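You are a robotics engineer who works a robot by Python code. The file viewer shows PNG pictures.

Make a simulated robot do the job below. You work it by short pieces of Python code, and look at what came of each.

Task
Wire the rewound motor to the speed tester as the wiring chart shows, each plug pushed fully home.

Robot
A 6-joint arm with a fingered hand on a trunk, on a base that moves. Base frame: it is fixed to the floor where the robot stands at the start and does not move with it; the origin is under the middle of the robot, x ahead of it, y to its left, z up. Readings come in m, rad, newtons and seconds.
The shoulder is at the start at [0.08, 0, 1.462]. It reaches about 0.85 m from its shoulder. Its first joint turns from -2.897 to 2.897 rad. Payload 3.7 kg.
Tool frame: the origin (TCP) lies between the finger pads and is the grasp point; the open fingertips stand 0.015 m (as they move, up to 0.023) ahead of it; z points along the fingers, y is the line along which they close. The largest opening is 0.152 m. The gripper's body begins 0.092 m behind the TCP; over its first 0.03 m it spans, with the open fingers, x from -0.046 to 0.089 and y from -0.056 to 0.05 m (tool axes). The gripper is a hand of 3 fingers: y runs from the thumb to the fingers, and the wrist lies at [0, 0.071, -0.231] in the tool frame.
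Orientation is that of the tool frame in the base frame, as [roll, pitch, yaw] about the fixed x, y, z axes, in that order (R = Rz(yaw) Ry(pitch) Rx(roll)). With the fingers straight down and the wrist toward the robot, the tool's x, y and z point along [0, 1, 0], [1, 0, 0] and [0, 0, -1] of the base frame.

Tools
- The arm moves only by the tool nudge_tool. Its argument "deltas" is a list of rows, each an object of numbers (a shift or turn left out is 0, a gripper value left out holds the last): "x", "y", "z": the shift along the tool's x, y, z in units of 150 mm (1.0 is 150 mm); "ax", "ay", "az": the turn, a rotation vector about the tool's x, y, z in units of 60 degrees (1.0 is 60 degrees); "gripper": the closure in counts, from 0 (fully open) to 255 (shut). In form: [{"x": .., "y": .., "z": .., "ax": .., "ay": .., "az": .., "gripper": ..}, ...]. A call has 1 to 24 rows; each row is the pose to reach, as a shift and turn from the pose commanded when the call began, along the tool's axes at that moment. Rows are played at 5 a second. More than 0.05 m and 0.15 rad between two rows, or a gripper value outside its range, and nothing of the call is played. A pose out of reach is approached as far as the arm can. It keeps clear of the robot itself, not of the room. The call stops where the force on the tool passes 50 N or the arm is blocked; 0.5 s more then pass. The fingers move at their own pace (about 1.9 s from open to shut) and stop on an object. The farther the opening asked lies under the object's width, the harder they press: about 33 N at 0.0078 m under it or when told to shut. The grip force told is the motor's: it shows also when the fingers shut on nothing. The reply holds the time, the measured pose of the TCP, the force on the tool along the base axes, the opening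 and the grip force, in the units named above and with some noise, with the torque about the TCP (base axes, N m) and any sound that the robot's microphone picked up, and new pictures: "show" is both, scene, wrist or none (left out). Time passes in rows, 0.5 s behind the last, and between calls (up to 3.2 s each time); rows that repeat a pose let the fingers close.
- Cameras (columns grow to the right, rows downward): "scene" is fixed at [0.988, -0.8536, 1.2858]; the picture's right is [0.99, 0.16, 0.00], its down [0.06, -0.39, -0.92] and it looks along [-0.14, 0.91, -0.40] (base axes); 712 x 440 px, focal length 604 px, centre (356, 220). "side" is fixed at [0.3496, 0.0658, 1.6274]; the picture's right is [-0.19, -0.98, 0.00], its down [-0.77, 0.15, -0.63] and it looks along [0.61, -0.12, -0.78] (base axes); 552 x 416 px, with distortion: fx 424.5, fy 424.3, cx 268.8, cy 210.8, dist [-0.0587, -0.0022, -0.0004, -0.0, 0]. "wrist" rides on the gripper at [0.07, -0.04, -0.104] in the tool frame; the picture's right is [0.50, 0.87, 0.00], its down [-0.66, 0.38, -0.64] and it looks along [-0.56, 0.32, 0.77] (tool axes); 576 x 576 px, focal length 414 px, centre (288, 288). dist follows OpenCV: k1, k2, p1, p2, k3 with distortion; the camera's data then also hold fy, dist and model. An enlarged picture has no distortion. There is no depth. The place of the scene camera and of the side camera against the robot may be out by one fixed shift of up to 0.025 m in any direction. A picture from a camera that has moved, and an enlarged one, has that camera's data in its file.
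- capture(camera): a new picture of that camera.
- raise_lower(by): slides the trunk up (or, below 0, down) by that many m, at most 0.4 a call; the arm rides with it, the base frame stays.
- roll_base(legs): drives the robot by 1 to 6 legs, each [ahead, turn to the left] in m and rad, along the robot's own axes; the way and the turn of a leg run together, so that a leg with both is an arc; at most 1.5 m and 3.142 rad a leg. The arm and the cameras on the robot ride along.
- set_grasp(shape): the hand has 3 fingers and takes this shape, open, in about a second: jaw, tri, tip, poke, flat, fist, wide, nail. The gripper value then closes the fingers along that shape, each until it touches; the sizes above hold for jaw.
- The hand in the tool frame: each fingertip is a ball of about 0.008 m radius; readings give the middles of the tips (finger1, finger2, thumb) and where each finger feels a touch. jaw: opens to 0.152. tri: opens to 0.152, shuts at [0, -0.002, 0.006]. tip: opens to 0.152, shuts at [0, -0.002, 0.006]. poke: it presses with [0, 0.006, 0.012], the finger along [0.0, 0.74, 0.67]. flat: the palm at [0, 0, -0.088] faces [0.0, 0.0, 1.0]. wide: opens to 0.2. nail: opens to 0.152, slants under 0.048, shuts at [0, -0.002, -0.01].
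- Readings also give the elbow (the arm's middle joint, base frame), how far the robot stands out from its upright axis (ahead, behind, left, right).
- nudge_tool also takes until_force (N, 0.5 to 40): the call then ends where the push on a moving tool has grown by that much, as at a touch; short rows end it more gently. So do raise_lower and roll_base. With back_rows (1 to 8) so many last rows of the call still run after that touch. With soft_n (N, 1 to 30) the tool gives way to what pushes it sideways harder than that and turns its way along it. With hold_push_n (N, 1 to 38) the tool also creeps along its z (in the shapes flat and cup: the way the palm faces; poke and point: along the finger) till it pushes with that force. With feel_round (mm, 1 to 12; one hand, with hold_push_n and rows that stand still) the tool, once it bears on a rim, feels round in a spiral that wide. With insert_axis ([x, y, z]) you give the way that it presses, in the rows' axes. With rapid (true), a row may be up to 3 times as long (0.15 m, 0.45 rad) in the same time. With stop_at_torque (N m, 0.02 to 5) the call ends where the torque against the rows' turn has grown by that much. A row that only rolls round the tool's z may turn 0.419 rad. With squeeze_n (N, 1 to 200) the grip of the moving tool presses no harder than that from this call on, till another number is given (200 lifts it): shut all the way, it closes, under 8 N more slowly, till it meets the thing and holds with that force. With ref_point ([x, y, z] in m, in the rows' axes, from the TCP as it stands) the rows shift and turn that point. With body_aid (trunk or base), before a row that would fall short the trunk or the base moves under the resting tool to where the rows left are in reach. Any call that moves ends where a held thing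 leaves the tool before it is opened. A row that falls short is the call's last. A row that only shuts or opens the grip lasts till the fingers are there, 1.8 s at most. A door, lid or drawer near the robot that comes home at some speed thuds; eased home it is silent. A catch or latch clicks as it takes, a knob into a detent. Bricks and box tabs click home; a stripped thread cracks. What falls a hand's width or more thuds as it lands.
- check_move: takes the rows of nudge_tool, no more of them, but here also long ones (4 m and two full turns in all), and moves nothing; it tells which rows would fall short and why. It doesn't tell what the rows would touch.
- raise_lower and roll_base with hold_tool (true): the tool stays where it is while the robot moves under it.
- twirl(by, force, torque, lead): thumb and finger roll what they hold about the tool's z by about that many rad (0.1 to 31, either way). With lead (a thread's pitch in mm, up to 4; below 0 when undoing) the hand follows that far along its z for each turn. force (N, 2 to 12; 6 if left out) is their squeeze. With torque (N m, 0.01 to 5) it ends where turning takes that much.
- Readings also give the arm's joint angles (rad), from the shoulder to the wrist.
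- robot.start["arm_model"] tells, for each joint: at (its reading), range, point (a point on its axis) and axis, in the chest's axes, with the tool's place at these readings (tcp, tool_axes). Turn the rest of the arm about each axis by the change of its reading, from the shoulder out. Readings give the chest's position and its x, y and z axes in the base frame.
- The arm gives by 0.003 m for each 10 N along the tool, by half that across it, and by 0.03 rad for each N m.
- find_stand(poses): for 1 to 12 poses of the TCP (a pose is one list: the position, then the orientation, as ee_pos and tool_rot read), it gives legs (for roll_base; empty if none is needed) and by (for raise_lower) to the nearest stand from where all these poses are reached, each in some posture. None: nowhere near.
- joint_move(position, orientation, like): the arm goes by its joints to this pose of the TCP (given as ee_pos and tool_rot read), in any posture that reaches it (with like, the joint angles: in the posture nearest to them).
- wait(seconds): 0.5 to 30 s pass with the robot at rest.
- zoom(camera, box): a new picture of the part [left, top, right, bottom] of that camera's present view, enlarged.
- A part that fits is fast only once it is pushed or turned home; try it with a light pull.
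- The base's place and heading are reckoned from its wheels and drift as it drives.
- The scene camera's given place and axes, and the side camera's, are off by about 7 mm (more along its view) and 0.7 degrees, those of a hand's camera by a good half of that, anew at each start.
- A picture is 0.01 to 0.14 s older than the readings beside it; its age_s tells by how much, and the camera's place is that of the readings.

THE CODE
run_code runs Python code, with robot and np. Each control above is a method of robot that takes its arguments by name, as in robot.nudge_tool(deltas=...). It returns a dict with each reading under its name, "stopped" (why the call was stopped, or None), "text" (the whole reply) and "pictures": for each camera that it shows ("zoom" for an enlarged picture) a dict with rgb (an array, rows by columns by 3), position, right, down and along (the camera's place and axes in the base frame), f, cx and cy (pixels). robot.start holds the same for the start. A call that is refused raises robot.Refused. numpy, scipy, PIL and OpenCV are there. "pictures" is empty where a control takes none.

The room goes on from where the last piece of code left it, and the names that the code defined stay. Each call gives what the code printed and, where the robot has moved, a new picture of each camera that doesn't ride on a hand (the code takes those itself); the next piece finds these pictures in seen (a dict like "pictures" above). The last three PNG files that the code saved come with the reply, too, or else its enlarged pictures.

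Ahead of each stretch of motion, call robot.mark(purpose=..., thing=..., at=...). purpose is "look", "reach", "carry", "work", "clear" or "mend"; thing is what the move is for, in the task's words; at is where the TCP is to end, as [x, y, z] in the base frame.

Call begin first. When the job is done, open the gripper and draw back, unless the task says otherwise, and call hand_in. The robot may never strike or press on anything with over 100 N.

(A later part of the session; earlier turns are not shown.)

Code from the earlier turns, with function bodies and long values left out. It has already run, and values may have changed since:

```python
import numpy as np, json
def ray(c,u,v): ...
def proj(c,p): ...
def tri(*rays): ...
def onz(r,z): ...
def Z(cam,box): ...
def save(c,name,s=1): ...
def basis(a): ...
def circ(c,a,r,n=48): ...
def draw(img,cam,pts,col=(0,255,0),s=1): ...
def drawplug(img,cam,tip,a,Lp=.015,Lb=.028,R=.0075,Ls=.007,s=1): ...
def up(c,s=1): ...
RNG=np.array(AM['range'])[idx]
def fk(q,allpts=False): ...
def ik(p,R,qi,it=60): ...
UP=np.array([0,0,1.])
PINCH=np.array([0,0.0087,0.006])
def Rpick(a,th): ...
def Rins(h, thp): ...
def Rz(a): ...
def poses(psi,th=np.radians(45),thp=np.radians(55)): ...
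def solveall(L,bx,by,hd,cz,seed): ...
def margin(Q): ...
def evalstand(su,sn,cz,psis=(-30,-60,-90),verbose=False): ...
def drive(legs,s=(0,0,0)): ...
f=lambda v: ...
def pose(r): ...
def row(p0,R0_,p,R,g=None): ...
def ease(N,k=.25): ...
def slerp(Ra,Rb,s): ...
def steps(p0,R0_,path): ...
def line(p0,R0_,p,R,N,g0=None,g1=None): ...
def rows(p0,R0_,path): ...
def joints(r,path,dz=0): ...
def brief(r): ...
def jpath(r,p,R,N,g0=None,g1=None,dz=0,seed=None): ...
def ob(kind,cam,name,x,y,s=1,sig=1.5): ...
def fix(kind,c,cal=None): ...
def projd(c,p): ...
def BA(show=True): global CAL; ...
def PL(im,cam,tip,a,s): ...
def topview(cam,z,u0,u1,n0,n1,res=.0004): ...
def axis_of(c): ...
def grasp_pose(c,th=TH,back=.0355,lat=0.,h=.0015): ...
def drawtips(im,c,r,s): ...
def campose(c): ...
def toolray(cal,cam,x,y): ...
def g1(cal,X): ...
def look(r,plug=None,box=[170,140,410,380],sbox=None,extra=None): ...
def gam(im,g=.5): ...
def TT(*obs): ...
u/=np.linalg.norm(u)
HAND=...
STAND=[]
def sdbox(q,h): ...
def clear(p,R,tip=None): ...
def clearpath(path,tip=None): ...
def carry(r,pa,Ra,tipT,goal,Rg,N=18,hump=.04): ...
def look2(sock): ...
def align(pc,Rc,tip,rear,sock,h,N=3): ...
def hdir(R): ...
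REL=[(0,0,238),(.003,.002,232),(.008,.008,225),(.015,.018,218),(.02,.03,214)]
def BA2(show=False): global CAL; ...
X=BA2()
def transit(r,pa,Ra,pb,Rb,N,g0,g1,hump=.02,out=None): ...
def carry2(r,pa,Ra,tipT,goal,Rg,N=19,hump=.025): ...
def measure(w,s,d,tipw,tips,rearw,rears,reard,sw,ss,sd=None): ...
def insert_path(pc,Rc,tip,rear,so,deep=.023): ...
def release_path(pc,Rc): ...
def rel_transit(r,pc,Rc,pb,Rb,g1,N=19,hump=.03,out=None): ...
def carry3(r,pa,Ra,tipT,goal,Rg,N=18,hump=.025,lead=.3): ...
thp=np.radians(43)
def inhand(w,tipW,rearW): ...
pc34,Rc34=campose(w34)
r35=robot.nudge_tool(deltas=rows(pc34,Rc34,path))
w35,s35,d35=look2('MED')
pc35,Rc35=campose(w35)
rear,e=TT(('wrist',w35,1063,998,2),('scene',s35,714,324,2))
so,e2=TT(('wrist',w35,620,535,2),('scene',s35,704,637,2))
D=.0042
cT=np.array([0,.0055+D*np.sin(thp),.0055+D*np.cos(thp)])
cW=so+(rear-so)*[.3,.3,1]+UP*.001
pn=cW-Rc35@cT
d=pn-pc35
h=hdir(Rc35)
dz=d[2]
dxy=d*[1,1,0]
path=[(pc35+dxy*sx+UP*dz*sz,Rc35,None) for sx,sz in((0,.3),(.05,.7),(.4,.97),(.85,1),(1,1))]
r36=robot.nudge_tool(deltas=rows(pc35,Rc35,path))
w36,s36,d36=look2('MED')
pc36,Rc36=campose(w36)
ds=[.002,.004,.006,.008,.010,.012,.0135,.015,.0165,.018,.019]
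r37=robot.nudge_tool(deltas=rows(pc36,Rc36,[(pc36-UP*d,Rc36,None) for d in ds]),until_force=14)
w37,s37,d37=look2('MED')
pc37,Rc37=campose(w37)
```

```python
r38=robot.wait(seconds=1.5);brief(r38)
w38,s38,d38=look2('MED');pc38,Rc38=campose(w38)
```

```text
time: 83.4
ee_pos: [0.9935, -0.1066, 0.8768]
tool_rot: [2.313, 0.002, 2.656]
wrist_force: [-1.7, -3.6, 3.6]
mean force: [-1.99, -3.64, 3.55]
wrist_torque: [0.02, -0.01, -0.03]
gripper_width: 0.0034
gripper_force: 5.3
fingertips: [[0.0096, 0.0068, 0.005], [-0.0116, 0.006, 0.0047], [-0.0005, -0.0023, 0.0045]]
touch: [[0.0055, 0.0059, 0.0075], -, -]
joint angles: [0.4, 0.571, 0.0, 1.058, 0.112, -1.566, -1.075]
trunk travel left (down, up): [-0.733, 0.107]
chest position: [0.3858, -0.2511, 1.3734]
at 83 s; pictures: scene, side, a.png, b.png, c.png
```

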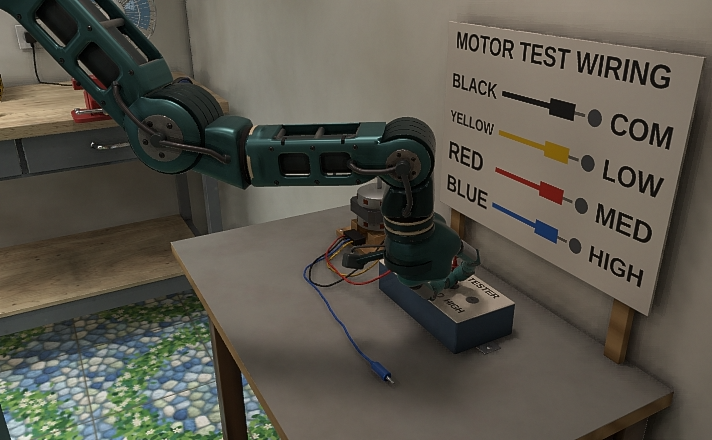

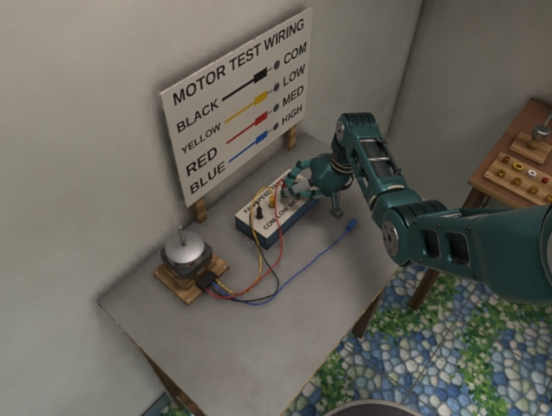

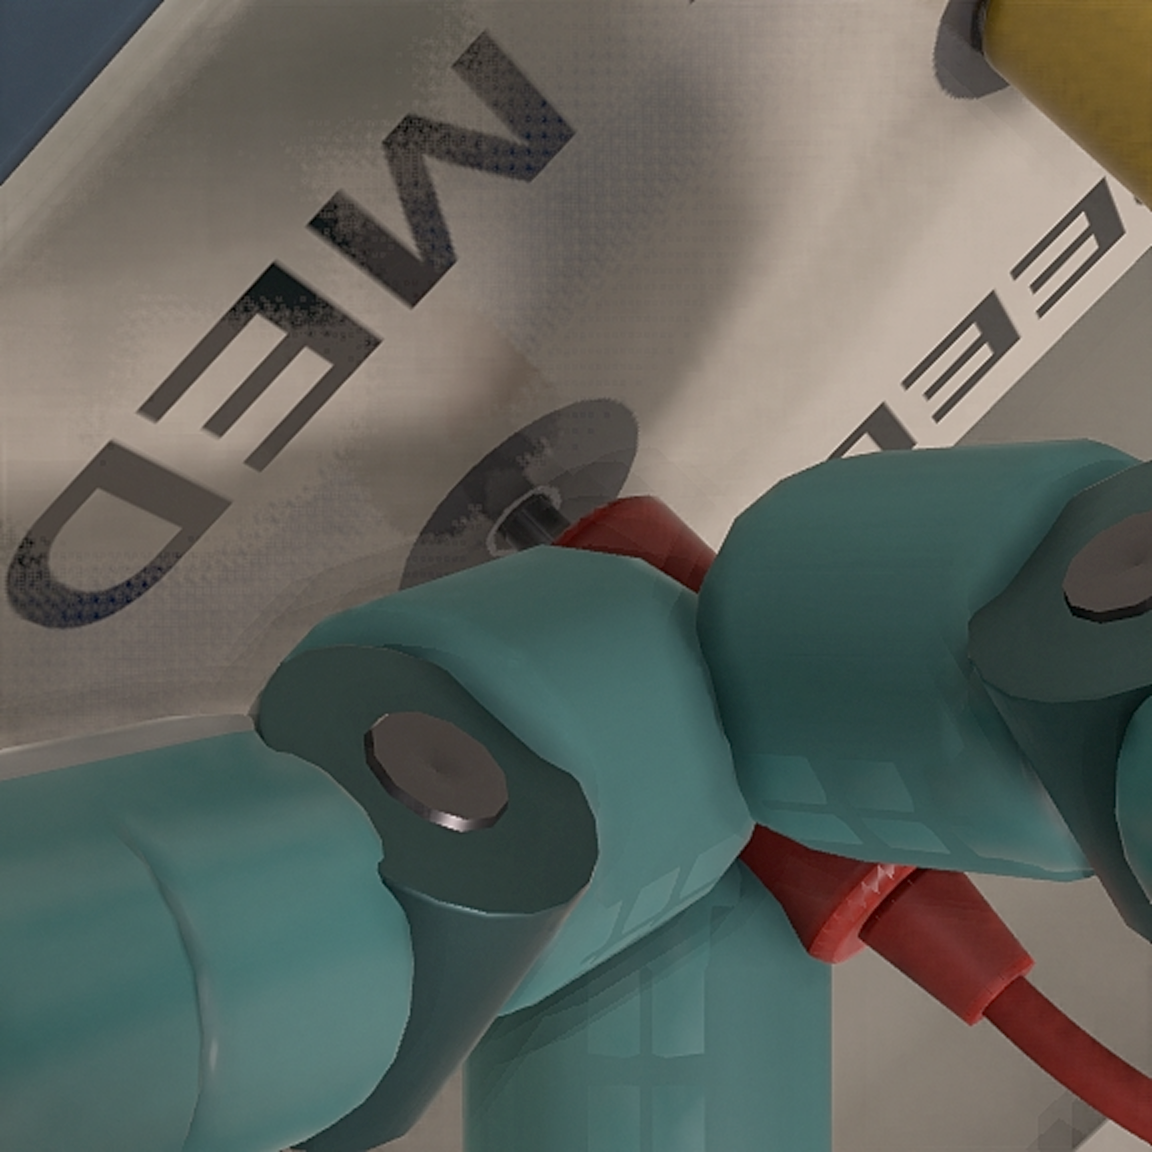

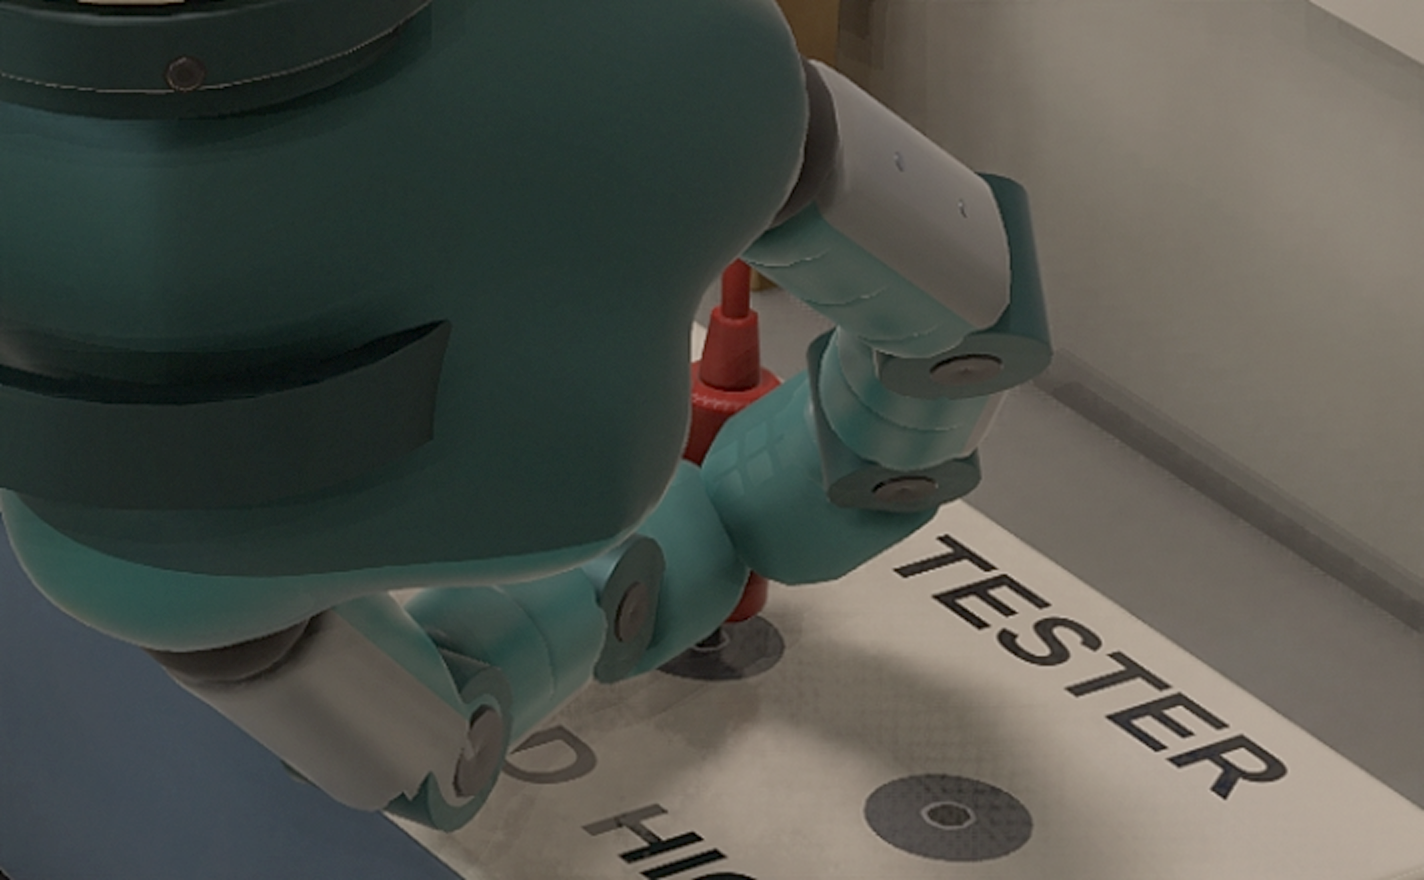

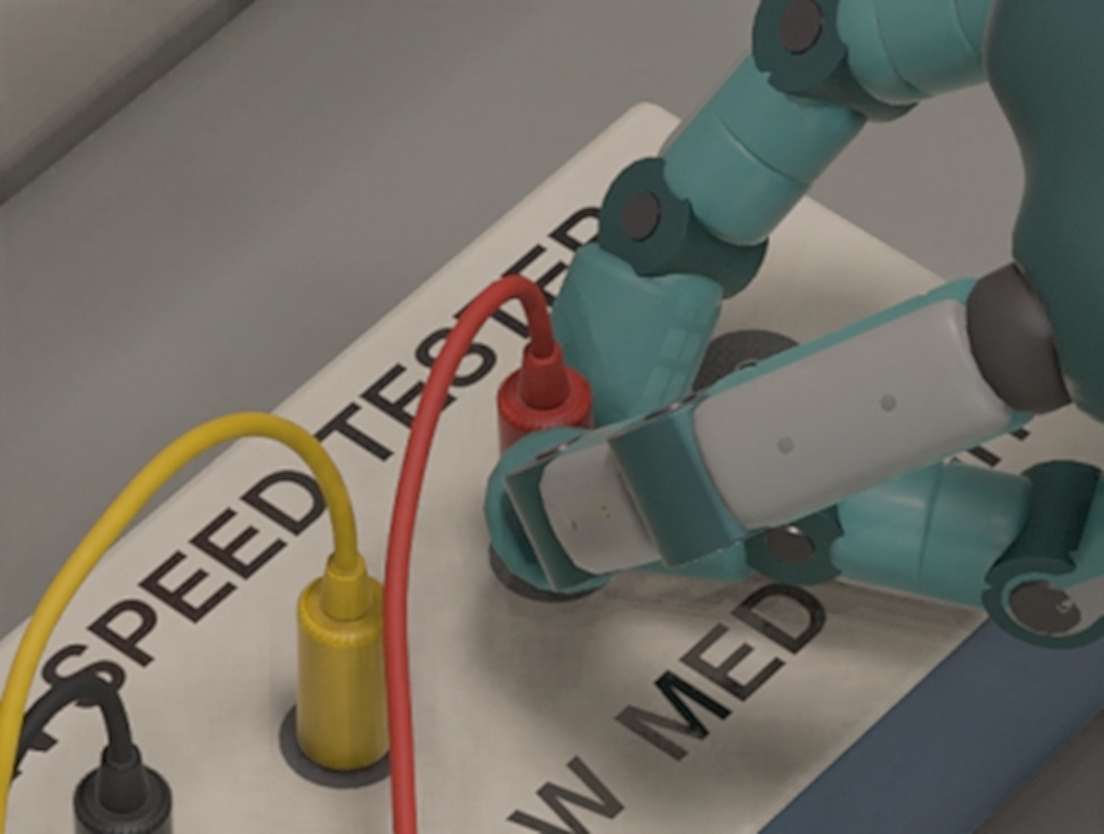

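```python
import inspect
print({k:np.round(v,4).tolist() for k,v in X.items()})
print(r38['text'])
w39,s39,d39=look2('MED')
```

```text
{'COM': [0.9456, -0.0256, 0.8522], 'HIGH': [1.0259, -0.1305, 0.8523], 'LOW': [0.9724, -0.0605, 0.8522], 'MED': [0.9991, -0.0955, 0.8523], 'boxc_C': [0.9624, 0.0291, 0.8508], 'boxc_H': [1.0053, -0.1874, 0.8508], 'boxc_far': [1.0831, -0.1284, 0.8505], 'brear': [0.9001, -0.2264, 0.8068], 'btip': [0.9339, -0.2638, 0.8062], 'chartBL': [0.9738, 0.1309, 0.893], 'chartBR': [1.2277, -0.2029, 0.8914], 'chartTL': [0.9736, 0.131, 1.1902], 'chartTR': [1.2288, -0.197, 1.1896], 'f1dip2': [0.7786, -0.1578, 0.9497], 'f1pip2': [0.7511, -0.1445, 0.9683], 'k9rear': [0.9483, -0.0223, 0.9168], 'k9tip': [0.9478, -0.0232, 0.8673], 'krear': [0.8217, -0.15, 0.8068], 'ktip': [0.8528, -0.1893, 0.8061], 'rrear': [0.7442, -0.1504, 0.8069], 'rtip': [0.7711, -0.1928, 0.806], 'shaft': [0.8627, 0.144, 0.9626], 'thdip2': [0.8201, -0.162, 0.986], 'thpip2': [0.816, -0.1593, 1.0217], 'yrear': [0.9586, -0.2277, 0.8068], 'ytip': [0.994, -0.2639, 0.8062]}
time: 83.4
ee_pos: [0.9935, -0.1066, 0.8768]
tool_rot: [2.313, 0.002, 2.656]
wrist_force: [-1.7, -3.6, 3.6]
mean force: [-1.99, -3.64, 3.55]
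wrist_torque: [0.02, -0.01, -0.03]
gripper_width: 0.0034
gripper_force: 5.3
shape: jaw
fingertips: [[0.0096, 0.0068, 0.005], [-0.0116, 0.006, 0.0047], [-0.0005, -0.0023, 0.0045]]
touch: [[0.0055, 0.0059, 0.0075], -, -]
joint angles: [0.4, 0.571, 0.0, 1.058, 0.112, -1.566, -1.075]
elbow: [0.6768, -0.2189, 1.1045]
trunk travel left (down, up): [-0.733, 0.107]
robot x, y, heading: [0.3861, -0.2511, 0.408]
stands out: [0.645, 0.268, 0.304, 0.304]
chest position: [0.3858, -0.2511, 1.3734]
chest axes: [[0.9175, 0.3978, 0.001], [-0.3978, 0.9175, 0.0004], [-0.0008, -0.0008, 1.0]]
at 83 s; pictures: a.png, b.png, c.png
```

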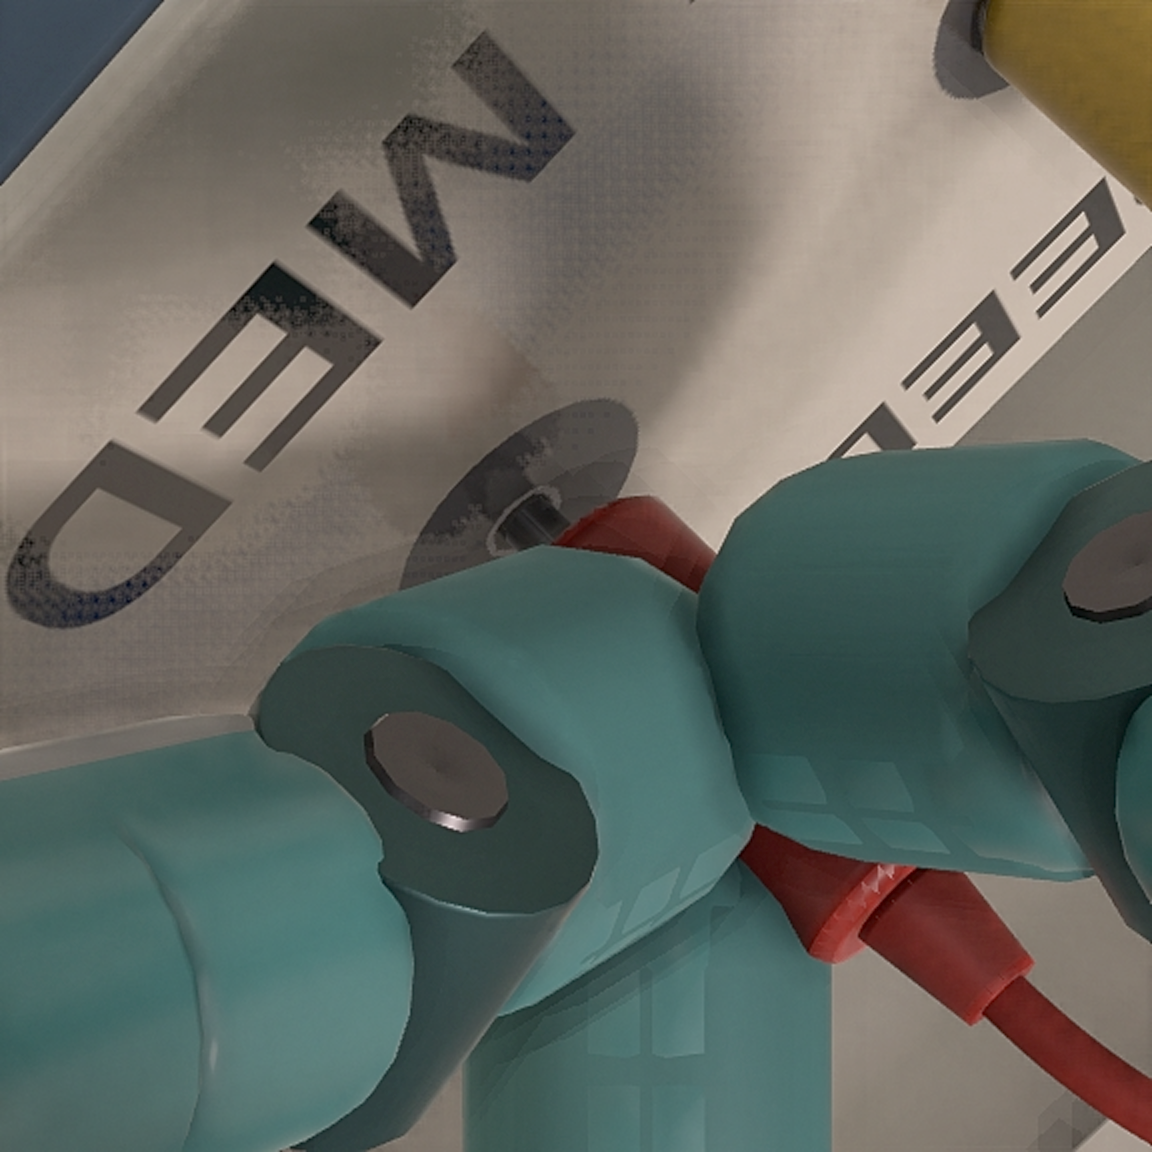

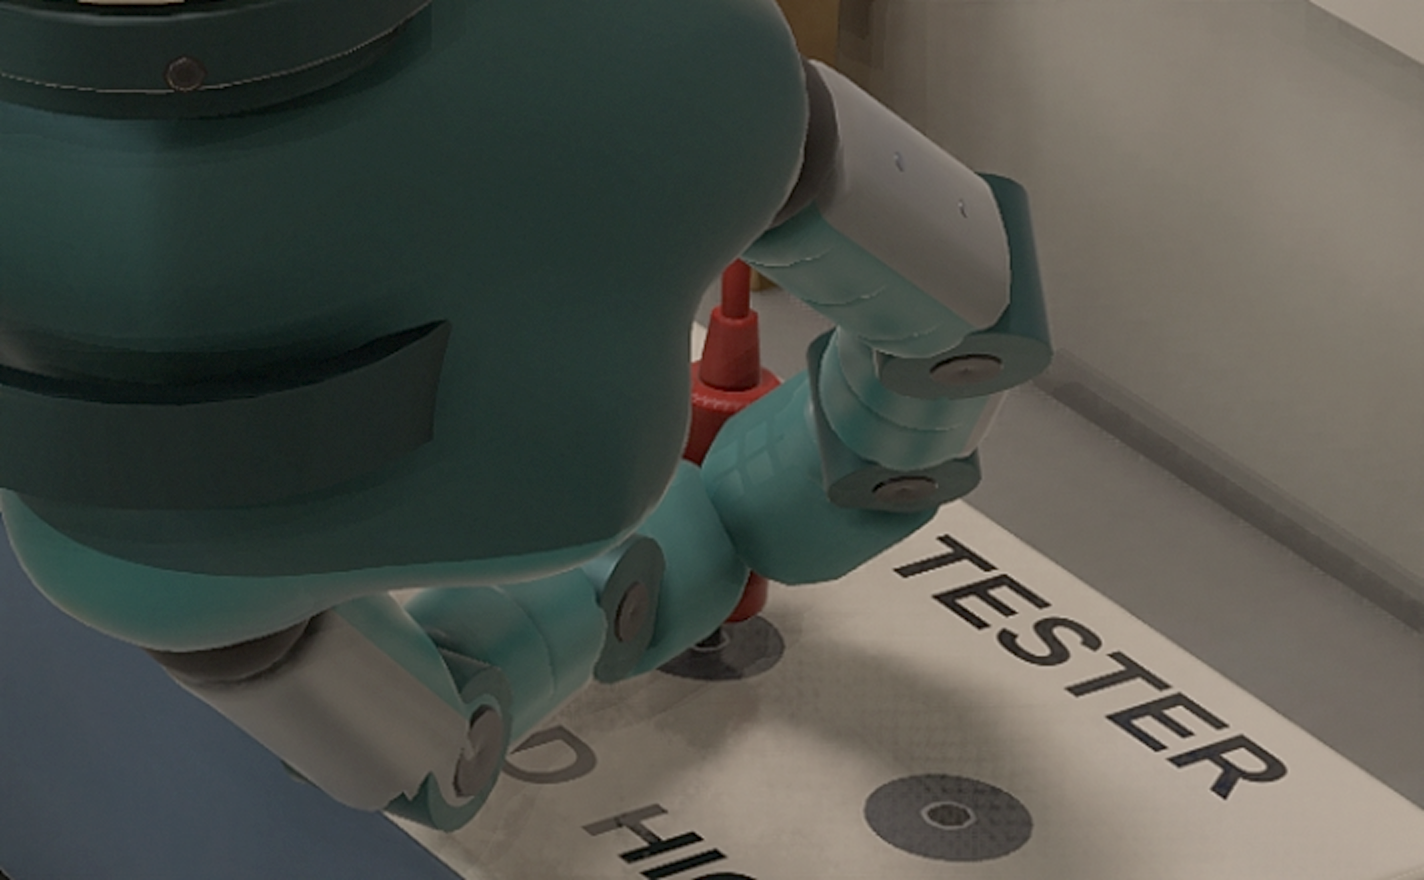

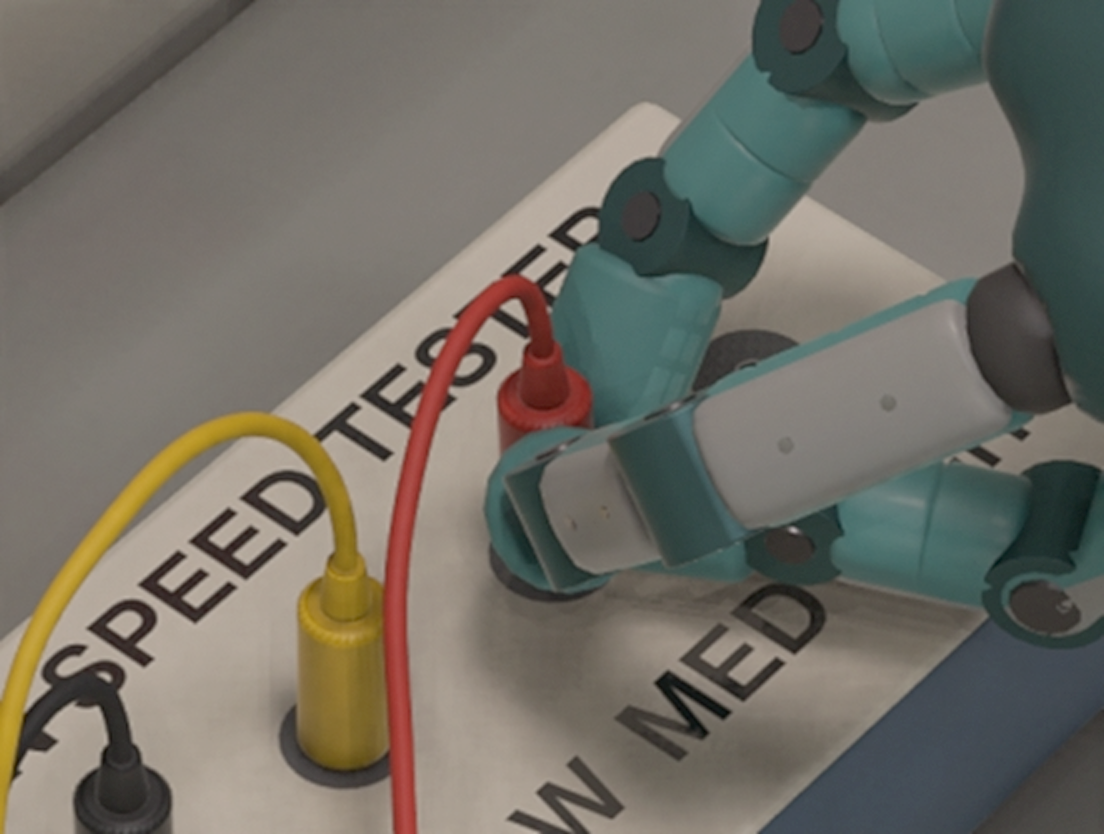

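```python
print([(np.round(c,4).tolist(),r_,nm) for c,r_,nm in HAND]); print(REL, PINCH, STAND)
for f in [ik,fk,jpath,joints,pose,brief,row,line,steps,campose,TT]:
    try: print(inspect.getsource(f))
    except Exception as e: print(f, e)
# fingertip data seen so far
seenT=set()
for k,v in list(globals().items()):
    if isinstance(v,dict) and 'fingertips' in v and 'gripper_width' in v:
        print(k,v['time'],v['gripper_width'],v['gripper_force'],np.round(np.array(v['fingertips'])*1000,1).tolist(),v['touch'])
```

```text
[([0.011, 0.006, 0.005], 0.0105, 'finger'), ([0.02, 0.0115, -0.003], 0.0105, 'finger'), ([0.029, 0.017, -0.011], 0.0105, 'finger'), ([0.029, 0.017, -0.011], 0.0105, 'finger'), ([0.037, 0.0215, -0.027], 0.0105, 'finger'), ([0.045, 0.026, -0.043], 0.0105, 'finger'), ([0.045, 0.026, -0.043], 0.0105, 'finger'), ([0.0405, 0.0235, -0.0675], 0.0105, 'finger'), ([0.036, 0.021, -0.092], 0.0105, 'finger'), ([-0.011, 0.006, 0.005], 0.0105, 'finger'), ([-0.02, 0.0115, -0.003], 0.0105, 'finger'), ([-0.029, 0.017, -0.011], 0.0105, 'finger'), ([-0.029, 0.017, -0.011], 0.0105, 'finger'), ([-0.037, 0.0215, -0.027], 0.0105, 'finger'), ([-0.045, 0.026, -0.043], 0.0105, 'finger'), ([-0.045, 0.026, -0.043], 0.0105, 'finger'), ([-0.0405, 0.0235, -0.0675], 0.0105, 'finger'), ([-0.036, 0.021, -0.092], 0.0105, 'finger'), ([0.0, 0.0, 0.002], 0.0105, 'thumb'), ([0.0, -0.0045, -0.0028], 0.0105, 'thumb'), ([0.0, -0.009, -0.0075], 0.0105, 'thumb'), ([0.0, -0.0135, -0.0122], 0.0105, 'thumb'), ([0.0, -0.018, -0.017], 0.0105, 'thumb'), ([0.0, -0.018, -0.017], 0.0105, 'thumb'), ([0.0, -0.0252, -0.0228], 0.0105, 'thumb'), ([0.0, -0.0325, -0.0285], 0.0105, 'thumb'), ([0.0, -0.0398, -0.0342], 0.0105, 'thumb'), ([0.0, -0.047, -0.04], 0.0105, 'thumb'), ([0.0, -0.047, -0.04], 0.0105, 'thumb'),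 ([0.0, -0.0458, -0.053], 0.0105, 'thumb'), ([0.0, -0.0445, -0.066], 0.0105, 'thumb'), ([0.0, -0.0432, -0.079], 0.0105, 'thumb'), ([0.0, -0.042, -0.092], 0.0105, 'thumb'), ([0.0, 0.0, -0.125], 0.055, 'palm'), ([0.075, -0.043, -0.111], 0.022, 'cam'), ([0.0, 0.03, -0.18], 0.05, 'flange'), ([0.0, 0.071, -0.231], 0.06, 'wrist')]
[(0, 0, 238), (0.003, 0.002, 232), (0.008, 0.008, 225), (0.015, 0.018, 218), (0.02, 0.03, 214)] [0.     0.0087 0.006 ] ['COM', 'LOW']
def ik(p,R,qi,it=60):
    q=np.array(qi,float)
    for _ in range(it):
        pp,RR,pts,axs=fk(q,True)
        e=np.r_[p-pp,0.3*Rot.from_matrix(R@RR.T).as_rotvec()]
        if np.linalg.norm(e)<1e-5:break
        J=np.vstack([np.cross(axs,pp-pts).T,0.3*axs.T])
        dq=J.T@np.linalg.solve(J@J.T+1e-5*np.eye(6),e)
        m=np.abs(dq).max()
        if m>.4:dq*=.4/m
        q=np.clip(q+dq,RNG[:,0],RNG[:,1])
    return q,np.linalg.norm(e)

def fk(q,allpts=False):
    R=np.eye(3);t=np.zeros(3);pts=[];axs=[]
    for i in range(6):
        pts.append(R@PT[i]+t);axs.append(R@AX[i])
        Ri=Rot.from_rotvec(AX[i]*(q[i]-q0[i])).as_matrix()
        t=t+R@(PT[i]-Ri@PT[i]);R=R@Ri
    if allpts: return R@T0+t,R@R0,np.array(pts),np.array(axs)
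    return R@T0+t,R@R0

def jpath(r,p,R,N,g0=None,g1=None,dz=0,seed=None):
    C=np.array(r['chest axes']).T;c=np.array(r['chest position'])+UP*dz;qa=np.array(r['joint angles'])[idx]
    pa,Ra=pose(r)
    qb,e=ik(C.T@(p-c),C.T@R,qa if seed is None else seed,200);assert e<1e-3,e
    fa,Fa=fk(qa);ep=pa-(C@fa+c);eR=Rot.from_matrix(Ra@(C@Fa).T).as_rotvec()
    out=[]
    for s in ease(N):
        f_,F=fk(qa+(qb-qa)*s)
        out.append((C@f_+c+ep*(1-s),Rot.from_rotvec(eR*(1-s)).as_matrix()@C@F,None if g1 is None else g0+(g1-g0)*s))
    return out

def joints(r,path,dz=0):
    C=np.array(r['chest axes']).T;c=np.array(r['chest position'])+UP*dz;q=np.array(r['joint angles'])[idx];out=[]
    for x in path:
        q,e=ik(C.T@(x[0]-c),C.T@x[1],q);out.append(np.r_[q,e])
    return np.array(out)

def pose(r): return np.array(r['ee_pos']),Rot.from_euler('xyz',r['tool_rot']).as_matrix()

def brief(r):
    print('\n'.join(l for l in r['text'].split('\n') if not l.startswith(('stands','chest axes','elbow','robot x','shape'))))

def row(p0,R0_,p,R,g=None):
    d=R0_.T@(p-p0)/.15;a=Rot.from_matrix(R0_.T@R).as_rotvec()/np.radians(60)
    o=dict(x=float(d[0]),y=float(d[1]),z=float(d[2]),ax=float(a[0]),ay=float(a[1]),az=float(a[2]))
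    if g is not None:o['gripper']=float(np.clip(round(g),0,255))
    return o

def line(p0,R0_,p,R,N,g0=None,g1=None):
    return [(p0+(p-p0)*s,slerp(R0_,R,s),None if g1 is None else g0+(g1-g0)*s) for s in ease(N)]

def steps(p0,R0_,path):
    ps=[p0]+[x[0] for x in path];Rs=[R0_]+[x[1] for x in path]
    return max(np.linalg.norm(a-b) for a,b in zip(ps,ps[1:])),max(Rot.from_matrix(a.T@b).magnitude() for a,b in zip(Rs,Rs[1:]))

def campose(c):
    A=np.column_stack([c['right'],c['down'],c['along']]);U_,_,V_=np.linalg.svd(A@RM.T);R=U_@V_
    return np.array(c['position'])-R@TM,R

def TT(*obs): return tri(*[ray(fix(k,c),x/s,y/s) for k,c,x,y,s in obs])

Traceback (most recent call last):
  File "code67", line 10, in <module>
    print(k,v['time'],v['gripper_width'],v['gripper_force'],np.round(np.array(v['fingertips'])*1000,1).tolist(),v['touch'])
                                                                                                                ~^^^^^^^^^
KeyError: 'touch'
at 83 s; pictures: none, as the robot has not moved
```

```python
for k,v in list(globals().items()):
    if isinstance(v,dict) and 'fingertips' in v and 'gripper_width' in v:
        print(k,v['time'],v['gripper_width'],v['gripper_force'],np.round(np.array(v['fingertips'])*1000,1).tolist(),v.get('touch'),v.get('wrist_force'))
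print(RNG)
STAND=['COM','LOW']
for psi in (-65,-50,-35,-20,0):
  for th in (55,62,68,75):
    R=Rins(Rz(np.radians(psi))@u,np.radians(th));c=X['MED']+UP*.020
    p=c-R@np.array([0,0,.006])
    J=joints(r38,[(p,R,None)])[-1];J2=joints(r38,[(p,R,None)],dz=-.06)[-1];J3=joints(r38,[(p,R,None)],dz=.06)[-1]
    print(psi,th,np.round(J,2),np.round(J2[[4,6]],3),np.round(J3[[2,4,6]],3),{k:v for k,v in clear(p,R).items() if k in('LOW','chart')})
```

```text
[-0.6, 0.0, -0.8]
r4 14.3 0.0288 0.1 [[19.5, 11.6, 6.5], [-19.0, 11.4, 6.1], [-0.3, -23.0, 6.0]] None [-0.6, -0.5, -0.1]
r5 16.1 0.0289 0.1 [[19.5, 11.6, 6.5], [-19.0, 11.4, 6.1], [-0.3, -23.0, 6.0]] [[0.0159, 0.0151, 0.0163], None, None] [0.1, -0.6, 0.4]
r6 17.1 0.0059 0.1 [[12.7, 7.1, 7.1], [-11.8, 8.1, 7.3], [-0.2, -10.7, 5.6]] [[0.0063, 0.0092, 0.0108], [-0.0052, 0.0075, 0.0089], None] [-0.3, 1.2, 0.6]
r7 17.7 0.0059 14.7 [[10.2, 5.8, 4.5], [-9.8, 5.4, 6.0], [-0.3, -2.6, 1.9]] [[0.0048, 0.0061, 0.0058], [-0.0055, 0.0057, 0.0057], None] [-0.8, 0.3, -0.5]
r8 18.8 0.005 14.7 [[10.2, 5.8, 4.5], [-8.7, 5.2, 5.2], [-0.2, 0.8, 1.3]] [[0.0049, 0.0078, 0.011], [-0.0049, 0.0075, 0.01], [-0.001, 0.0031, 0.0081]] [1.0, -0.5, 0.1]
r9 23.1 0.0038 15.0 [[9.7, 6.1, 5.9], [-8.8, 5.0, 6.5], [0.3, 1.5, 1.0]] [[0.0046, 0.0082, 0.0107], [-0.0054, 0.0075, 0.0114], [-0.0014, 0.003, 0.0086]] [0.3, 0.2, -0.6]
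r10 23.9 0.0038 15.1 [[9.7, 6.1, 5.9], [-8.8, 5.0, 6.5], [0.3, 1.5, 1.0]] [[0.0049, 0.0084, 0.0103], [-0.0054, 0.0084, 0.0106], [-0.0012, 0.0036, 0.0078]] [0.1, 0.1, -0.4]
r11 26.6 0.0038 15.0 [[9.7, 6.1, 5.9], [-8.8, 5.0, 6.5], [0.3, 1.5, 1.0]] [[0.0048, 0.0083, 0.0109], [-0.005, 0.0064, 0.01], None] [-0.2, -0.7, 7.9]
r12 28.1 0.0041 25.1 [[9.7, 6.1, 5.9], [-8.8, 5.0, 6.5], [0.4, 3.0, 0.1]] [[0.006, 0.0075, 0.0116], [-0.0046, 0.0073, 0.013], [-0.0016, 0.0029, 0.0077]] [-1.2, 0.2, 12.4]
r13 28.9 0.004 25.2 [[9.7, 6.1, 5.9], [-10.0, 5.5, 6.0], [0.4, 3.0, 0.1]] [[0.0051, 0.0069, 0.0116], [-0.0043, 0.0086, 0.0125], None] [1.7, 1.7, 1.6]
r14 29.4 0.004 25.3 [[9.7, 6.1, 5.9], [-9.9, 6.3, 5.4], [0.4, 3.0, 0.1]] [[0.0046, 0.0074, 0.0117], [-0.0054, 0.0075, 0.0123], None] [0.8, 2.3, -3.0]
r15 31.3 0.0253 0.1 [[18.2, 10.6, 5.6], [-17.5, 9.7, 5.2], [0.3, -21.4, 5.9]] None [-0.3, -0.1, 0.4]
r16 35.5 0.0253 0.0 [[18.2, 10.6, 5.6], [-17.5, 9.7, 5.2], [0.3, -21.4, 5.9]] None [-0.4, -0.4, -0.3]
r17 37.5 0.025 0.1 [[17.1, 10.3, 6.9], [-16.4, 10.2, 5.7], [0.3, -21.4, 5.9]] [[0.0131, 0.0129, 0.0158], None, None] [-0.3, -0.3, 1.2]
r18 40.1 0.0059 12.9 [[10.2, 5.6, 4.8], [-10.0, 5.7, 5.1], [-0.2, -1.6, 2.8]] [[0.006, 0.0081, 0.0084], [-0.006, 0.0058, 0.0068], None] [-0.3, 0.3, 2.6]
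r19 44.9 0.0056 14.9 [[10.2, 5.6, 4.8], [-10.0, 5.7, 5.1], [0.1, -1.3, 2.8]] [[0.0064, 0.0068, 0.0091], [-0.0061, 0.0071, 0.0093], None] [-0.2, -0.8, -0.1]
r20 48.1 0.0067 25.0 [[10.2, 5.6, 4.8], [-10.0, 5.7, 5.1], [-0.2, 0.7, 0.6]] [[0.0053, 0.0064, 0.0104], [-0.0057, 0.0071, 0.0091], None] [0.2, 0.7, 12.9]
r21 48.9 0.0064 24.8 [[10.2, 5.6, 4.8], [-10.0, 5.7, 5.1], [-0.2, 0.7, 0.6]] [[0.0058, 0.0072, 0.0096], [-0.0041, 0.0064, 0.0088], None] [0.6, 0.7, -4.0]
r22 50.9 0.0232 0.1 [[18.6, 10.0, 7.0], [-16.8, 10.1, 6.0], [0.8, -20.9, 5.7]] None [0.6, -0.2, -0.4]
r23 54.7 0.0253 0.0 [[18.2, 11.1, 7.5], [-18.2, 10.5, 7.0], [-0.8, -22.5, 5.6]] None [-1.0, 0.5, -0.8]
r24 56.5 0.0267 0.1 [[18.0, 10.8, 6.1], [-18.7, 11.0, 5.3], [-0.8, -22.5, 5.6]] [[0.0144, 0.0141, 0.0155], [-0.0156, 0.0144, 0.0168], None] [0.6, 0.4, 0.8]
r25 57.8 0.0049 4.9 [[13.4, 6.5, 6.0], [-12.3, 7.0, 5.2], [0.3, -5.7, 6.1]] [[0.0062, 0.0093, 0.0084], [-0.0064, 0.0083, 0.0075], [0.0006, -0.0005, 0.0125]] [0.8, 0.4, 0.4]
r26 58.3 0.0049 7.7 [[11.4, 7.6, 5.5], [-11.5, 7.4, 6.3], [0.8, -4.3, 3.7]] [[0.0057, 0.0082, 0.0077], [-0.0059, 0.0081, 0.0086], [0.0, 0.0008, 0.0081]] [-0.4, -0.5, 0.9]
r27 59.3 0.004 10.6 [[9.5, 5.6, 4.9], [-9.9, 6.1, 5.9], [-0.3, -3.3, 3.8]] [[0.0059, 0.0053, 0.0097], [-0.0046, 0.0061, 0.01], None] [0.4, -0.5, 0.1]
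r28 62.4 0.0001 15.4 [[10.4, 5.1, 5.8], [-8.8, 5.1, 6.1], [-0.8, -2.1, 3.9]] [[0.0061, 0.0064, 0.0107], [-0.0054, 0.0065, 0.0109], None] [0.3, 0.7, -0.3]
r29 66.6 0.0001 15.2 [[8.9, 4.7, 6.2], [-8.8, 5.1, 6.1], [-0.8, -2.1, 3.9]] [[0.0059, 0.0062, 0.0099], [-0.0046, 0.0058, 0.0099], None] [0.3, 0.0, -0.3]
r30 67.9 0.0001 15.3 [[8.9, 4.7, 6.2], [-8.8, 5.1, 6.1], [-0.1, -1.2, 3.8]] [[0.0053, 0.0064, 0.0099], [-0.0053, 0.0062, 0.0109], None] [0.6, 0.9, 0.1]
r31 70.7 0.0 15.1 [[8.9, 4.7, 6.2], [-8.8, 5.1, 6.1], [-0.1, -1.2, 3.8]] [None, None, [0.0005, -0.0362, -0.0238]] [-0.9, -1.6, 11.1]
r32 72.2 0.0215 0.0 [[15.3, 9.9, 6.0], [-17.7, 10.4, 7.1], [-0.1, -18.7, 6.2]] None [-1.4, 0.2, -1.1]
r33 74.7 0.0053 25.4 [[10.0, 5.1, 3.7], [-9.3, 6.2, 4.2], [-0.3, 0.7, 2.1]] [[0.0067, 0.0066, 0.0099], [-0.0057, 0.0068, 0.0105], None] [-0.5, -1.2, 1.3]
r34 76.8 0.0052 24.8 [[10.0, 5.1, 3.7], [-9.3, 6.2, 4.2], [-0.3, 0.7, 2.1]] [[0.0064, 0.0068, 0.0092], [-0.0061, 0.007, 0.0094], None] [-1.1, -0.8, 4.0]
r35 78.1 0.0041 25.2 [[8.8, 6.0, 4.0], [-9.2, 4.2, 3.6], [-0.5, -0.1, 3.1]] None [-0.9, -0.7, -0.3]
r36 79.4 0.0041 24.7 [[8.8, 6.0, 4.0], [-9.2, 4.2, 3.6], [-0.5, -0.1, 3.1]] None [0.6, -0.9, 0.4]
r37 81.9 0.0034 4.7 [[9.6, 6.8, 5.0], [-11.6, 6.0, 4.7], [-0.5, -2.3, 4.5]] [[0.0053, 0.0061, 0.0073], None, None] [-2.0, -3.1, 3.6]
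r38 83.4 0.0034 5.3 [[9.6, 6.8, 5.0], [-11.6, 6.0, 4.7], [-0.5, -2.3, 4.5]] [[0.0055, 0.0059, 0.0075], None, None] [-1.7, -3.6, 3.6]
[[-2.8623  2.8623]
 [-1.1519  2.1642]
 [ 0.0349  2.5656]
 [-2.8623  2.8623]
 [-2.0071  0.9599]
 [-3.002   3.002 ]]
-65 55 [ 0.3   0.69  0.92 -0.07 -1.65 -0.99  0.  ] [-1.878  0.   ] [ 0.462 -1.308  0.   ] {'chart': (0.0855, 'finger'), 'LOW': (0.0012, 'finger')}
-65 62 [ 0.25  0.77  0.79 -0.17 -1.68 -0.94  0.  ] [-1.914  0.   ] [ 0.575 -1.47   0.006] {'chart': (0.0825, 'finger'), 'LOW': (-0.0011, 'finger')}
-65 68 [ 0.22  0.86  0.61 -0.25 -1.67 -0.9   0.  ] [-1.927  0.   ] [ 0.435 -1.489  0.021] {'chart': (0.0728, 'wrist'), 'LOW': (-0.0029, 'finger')}
-65 75 [ 0.17  1.19  0.03 -0.32 -1.38 -0.75  0.01] [-1.906  0.   ] [ 0.435 -1.598  0.038] {'chart': (0.0454, 'wrist'), 'LOW': (-0.0047, 'finger')}
-50 55 [ 0.32  0.78  0.73 -0.08 -1.54 -1.26  0.  ] [-1.786  0.   ] [ 0.435 -1.287  0.015] {'chart': (0.0778, 'finger'), 'LOW': (0.0075, 'finger')}
-50 62 [ 0.27  0.84  0.65 -0.2  -1.56 -1.2   0.  ] [-1.816  0.   ] [ 0.435 -1.357  0.019] {'chart': (0.0726, 'finger'), 'LOW': (0.0046, 'finger')}
-50 68 [ 0.22  0.91  0.51 -0.29 -1.55 -1.14  0.  ] [-1.828  0.   ] [ 0.435 -1.424  0.026] {'chart': (0.0682, 'finger'), 'LOW': (0.0022, 'finger')}
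-50 75 [ 0.17  1.09  0.13 -0.39 -1.43 -1.02  0.01] [-1.821  0.   ] [ 0.435 -1.508  0.037] {'chart': (0.0465, 'wrist'), 'LOW': (-0.0005, 'finger')}
-35 55 [ 0.32  1.01  0.24 -0.09 -1.25 -1.5   0.  ] [-1.666  0.   ] [ 0.435 -1.28   0.032] {'chart': (0.0686, 'finger'), 'LOW': (0.0148, 'finger')}
-35 62 [ 0.27  0.96  0.38 -0.21 -1.37 -1.43  0.  ] [-1.699  0.   ] [ 0.435 -1.313  0.031] {'chart': (0.0647, 'finger'), 'LOW': (0.012, 'finger')}
-35 68 [ 0.23  1.    0.31 -0.32 -1.37 -1.36  0.  ] [-1.717  0.   ] [ 0.435 -1.351  0.032] {'chart': (0.0613, 'finger'), 'LOW': (0.0096, 'finger')}
-35 75 [ 0.17  1.12  0.04 -0.44 -1.28 -1.22  0.  ] [-1.726  0.   ] [ 0.435 -1.405  0.036] {'chart': (0.0479, 'wrist'), 'LOW': (0.0069, 'finger')}
-20 55 [ 0.32  0.94  0.43 -0.08 -1.36 -1.77  0.02] [-1.479  0.   ] [ 0.435 -1.273  0.05 ] {'chart': (0.0616, 'finger'), 'LOW': (0.0198, 'finger')}
-20 62 [ 0.27  0.95  0.43 -0.21 -1.35 -1.7   0.01] [-1.561  0.   ] [ 0.435 -1.267  0.042] {'chart': (0.0592, 'finger'), 'LOW': (0.0183, 'finger')}
-20 68 [ 0.23  1.18  0.03 -0.35 -1.07 -1.53  0.01] [-1.6  0. ] [ 0.435 -1.274  0.038] {'chart': (0.0573, 'finger'), 'LOW': (0.017, 'finger')}
-20 75 [ 0.17  1.12  0.04 -0.47 -1.17 -1.45  0.  ] [-1.627  0.   ] [ 0.435 -1.293  0.035] {'chart': (0.0495, 'wrist'), 'LOW': (0.0151, 'finger')}
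0 55 [ 0.3   0.96  0.43 -0.07 -1.35 -2.11  0.04] [-1.491  0.019] [ 0.435 -1.263  0.071] {'chart': (0.052, 'wrist'), 'LOW': (0.0237, 'finger')}
0 62 [ 0.26  0.96  0.43 -0.18 -1.29 -2.04  0.03] [-1.258  0.006] [ 0.435 -1.211  0.056] {'chart': (0.052, 'wrist'), 'LOW': (0.0232, 'finger')}
0 68 [ 0.22  0.96  0.43 -0.28 -1.26 -1.97  0.02] [-1.44  0.  ] [ 0.435 -1.174  0.045] {'chart': (0.052, 'wrist'), 'LOW': (0.0229, 'finger')}
0 75 [ 0.17  1.02  0.27 -0.44 -1.14 -1.83  0.  ] [-1.498  0.   ] [ 0.435 -1.144  0.034] {'chart': (0.052, 'wrist'), 'LOW': (0.0225, 'finger')}
at 83 s; pictures: none, as the robot has not moved
```

```python
dd=Z('side',[120,120,420,346]);save(gam(up(dd,2),.7),'a.png')
ss=Z('scene',[150,130,470,328]);save(gam(up(ss,2),.7),'b.png')
ww=robot.capture(camera='wrist')['pictures']['wrist'];save(gam(up(ww,2),.75),'c.png')
```

```text
at 83 s; pictures: a.png, b.png, c.png
```

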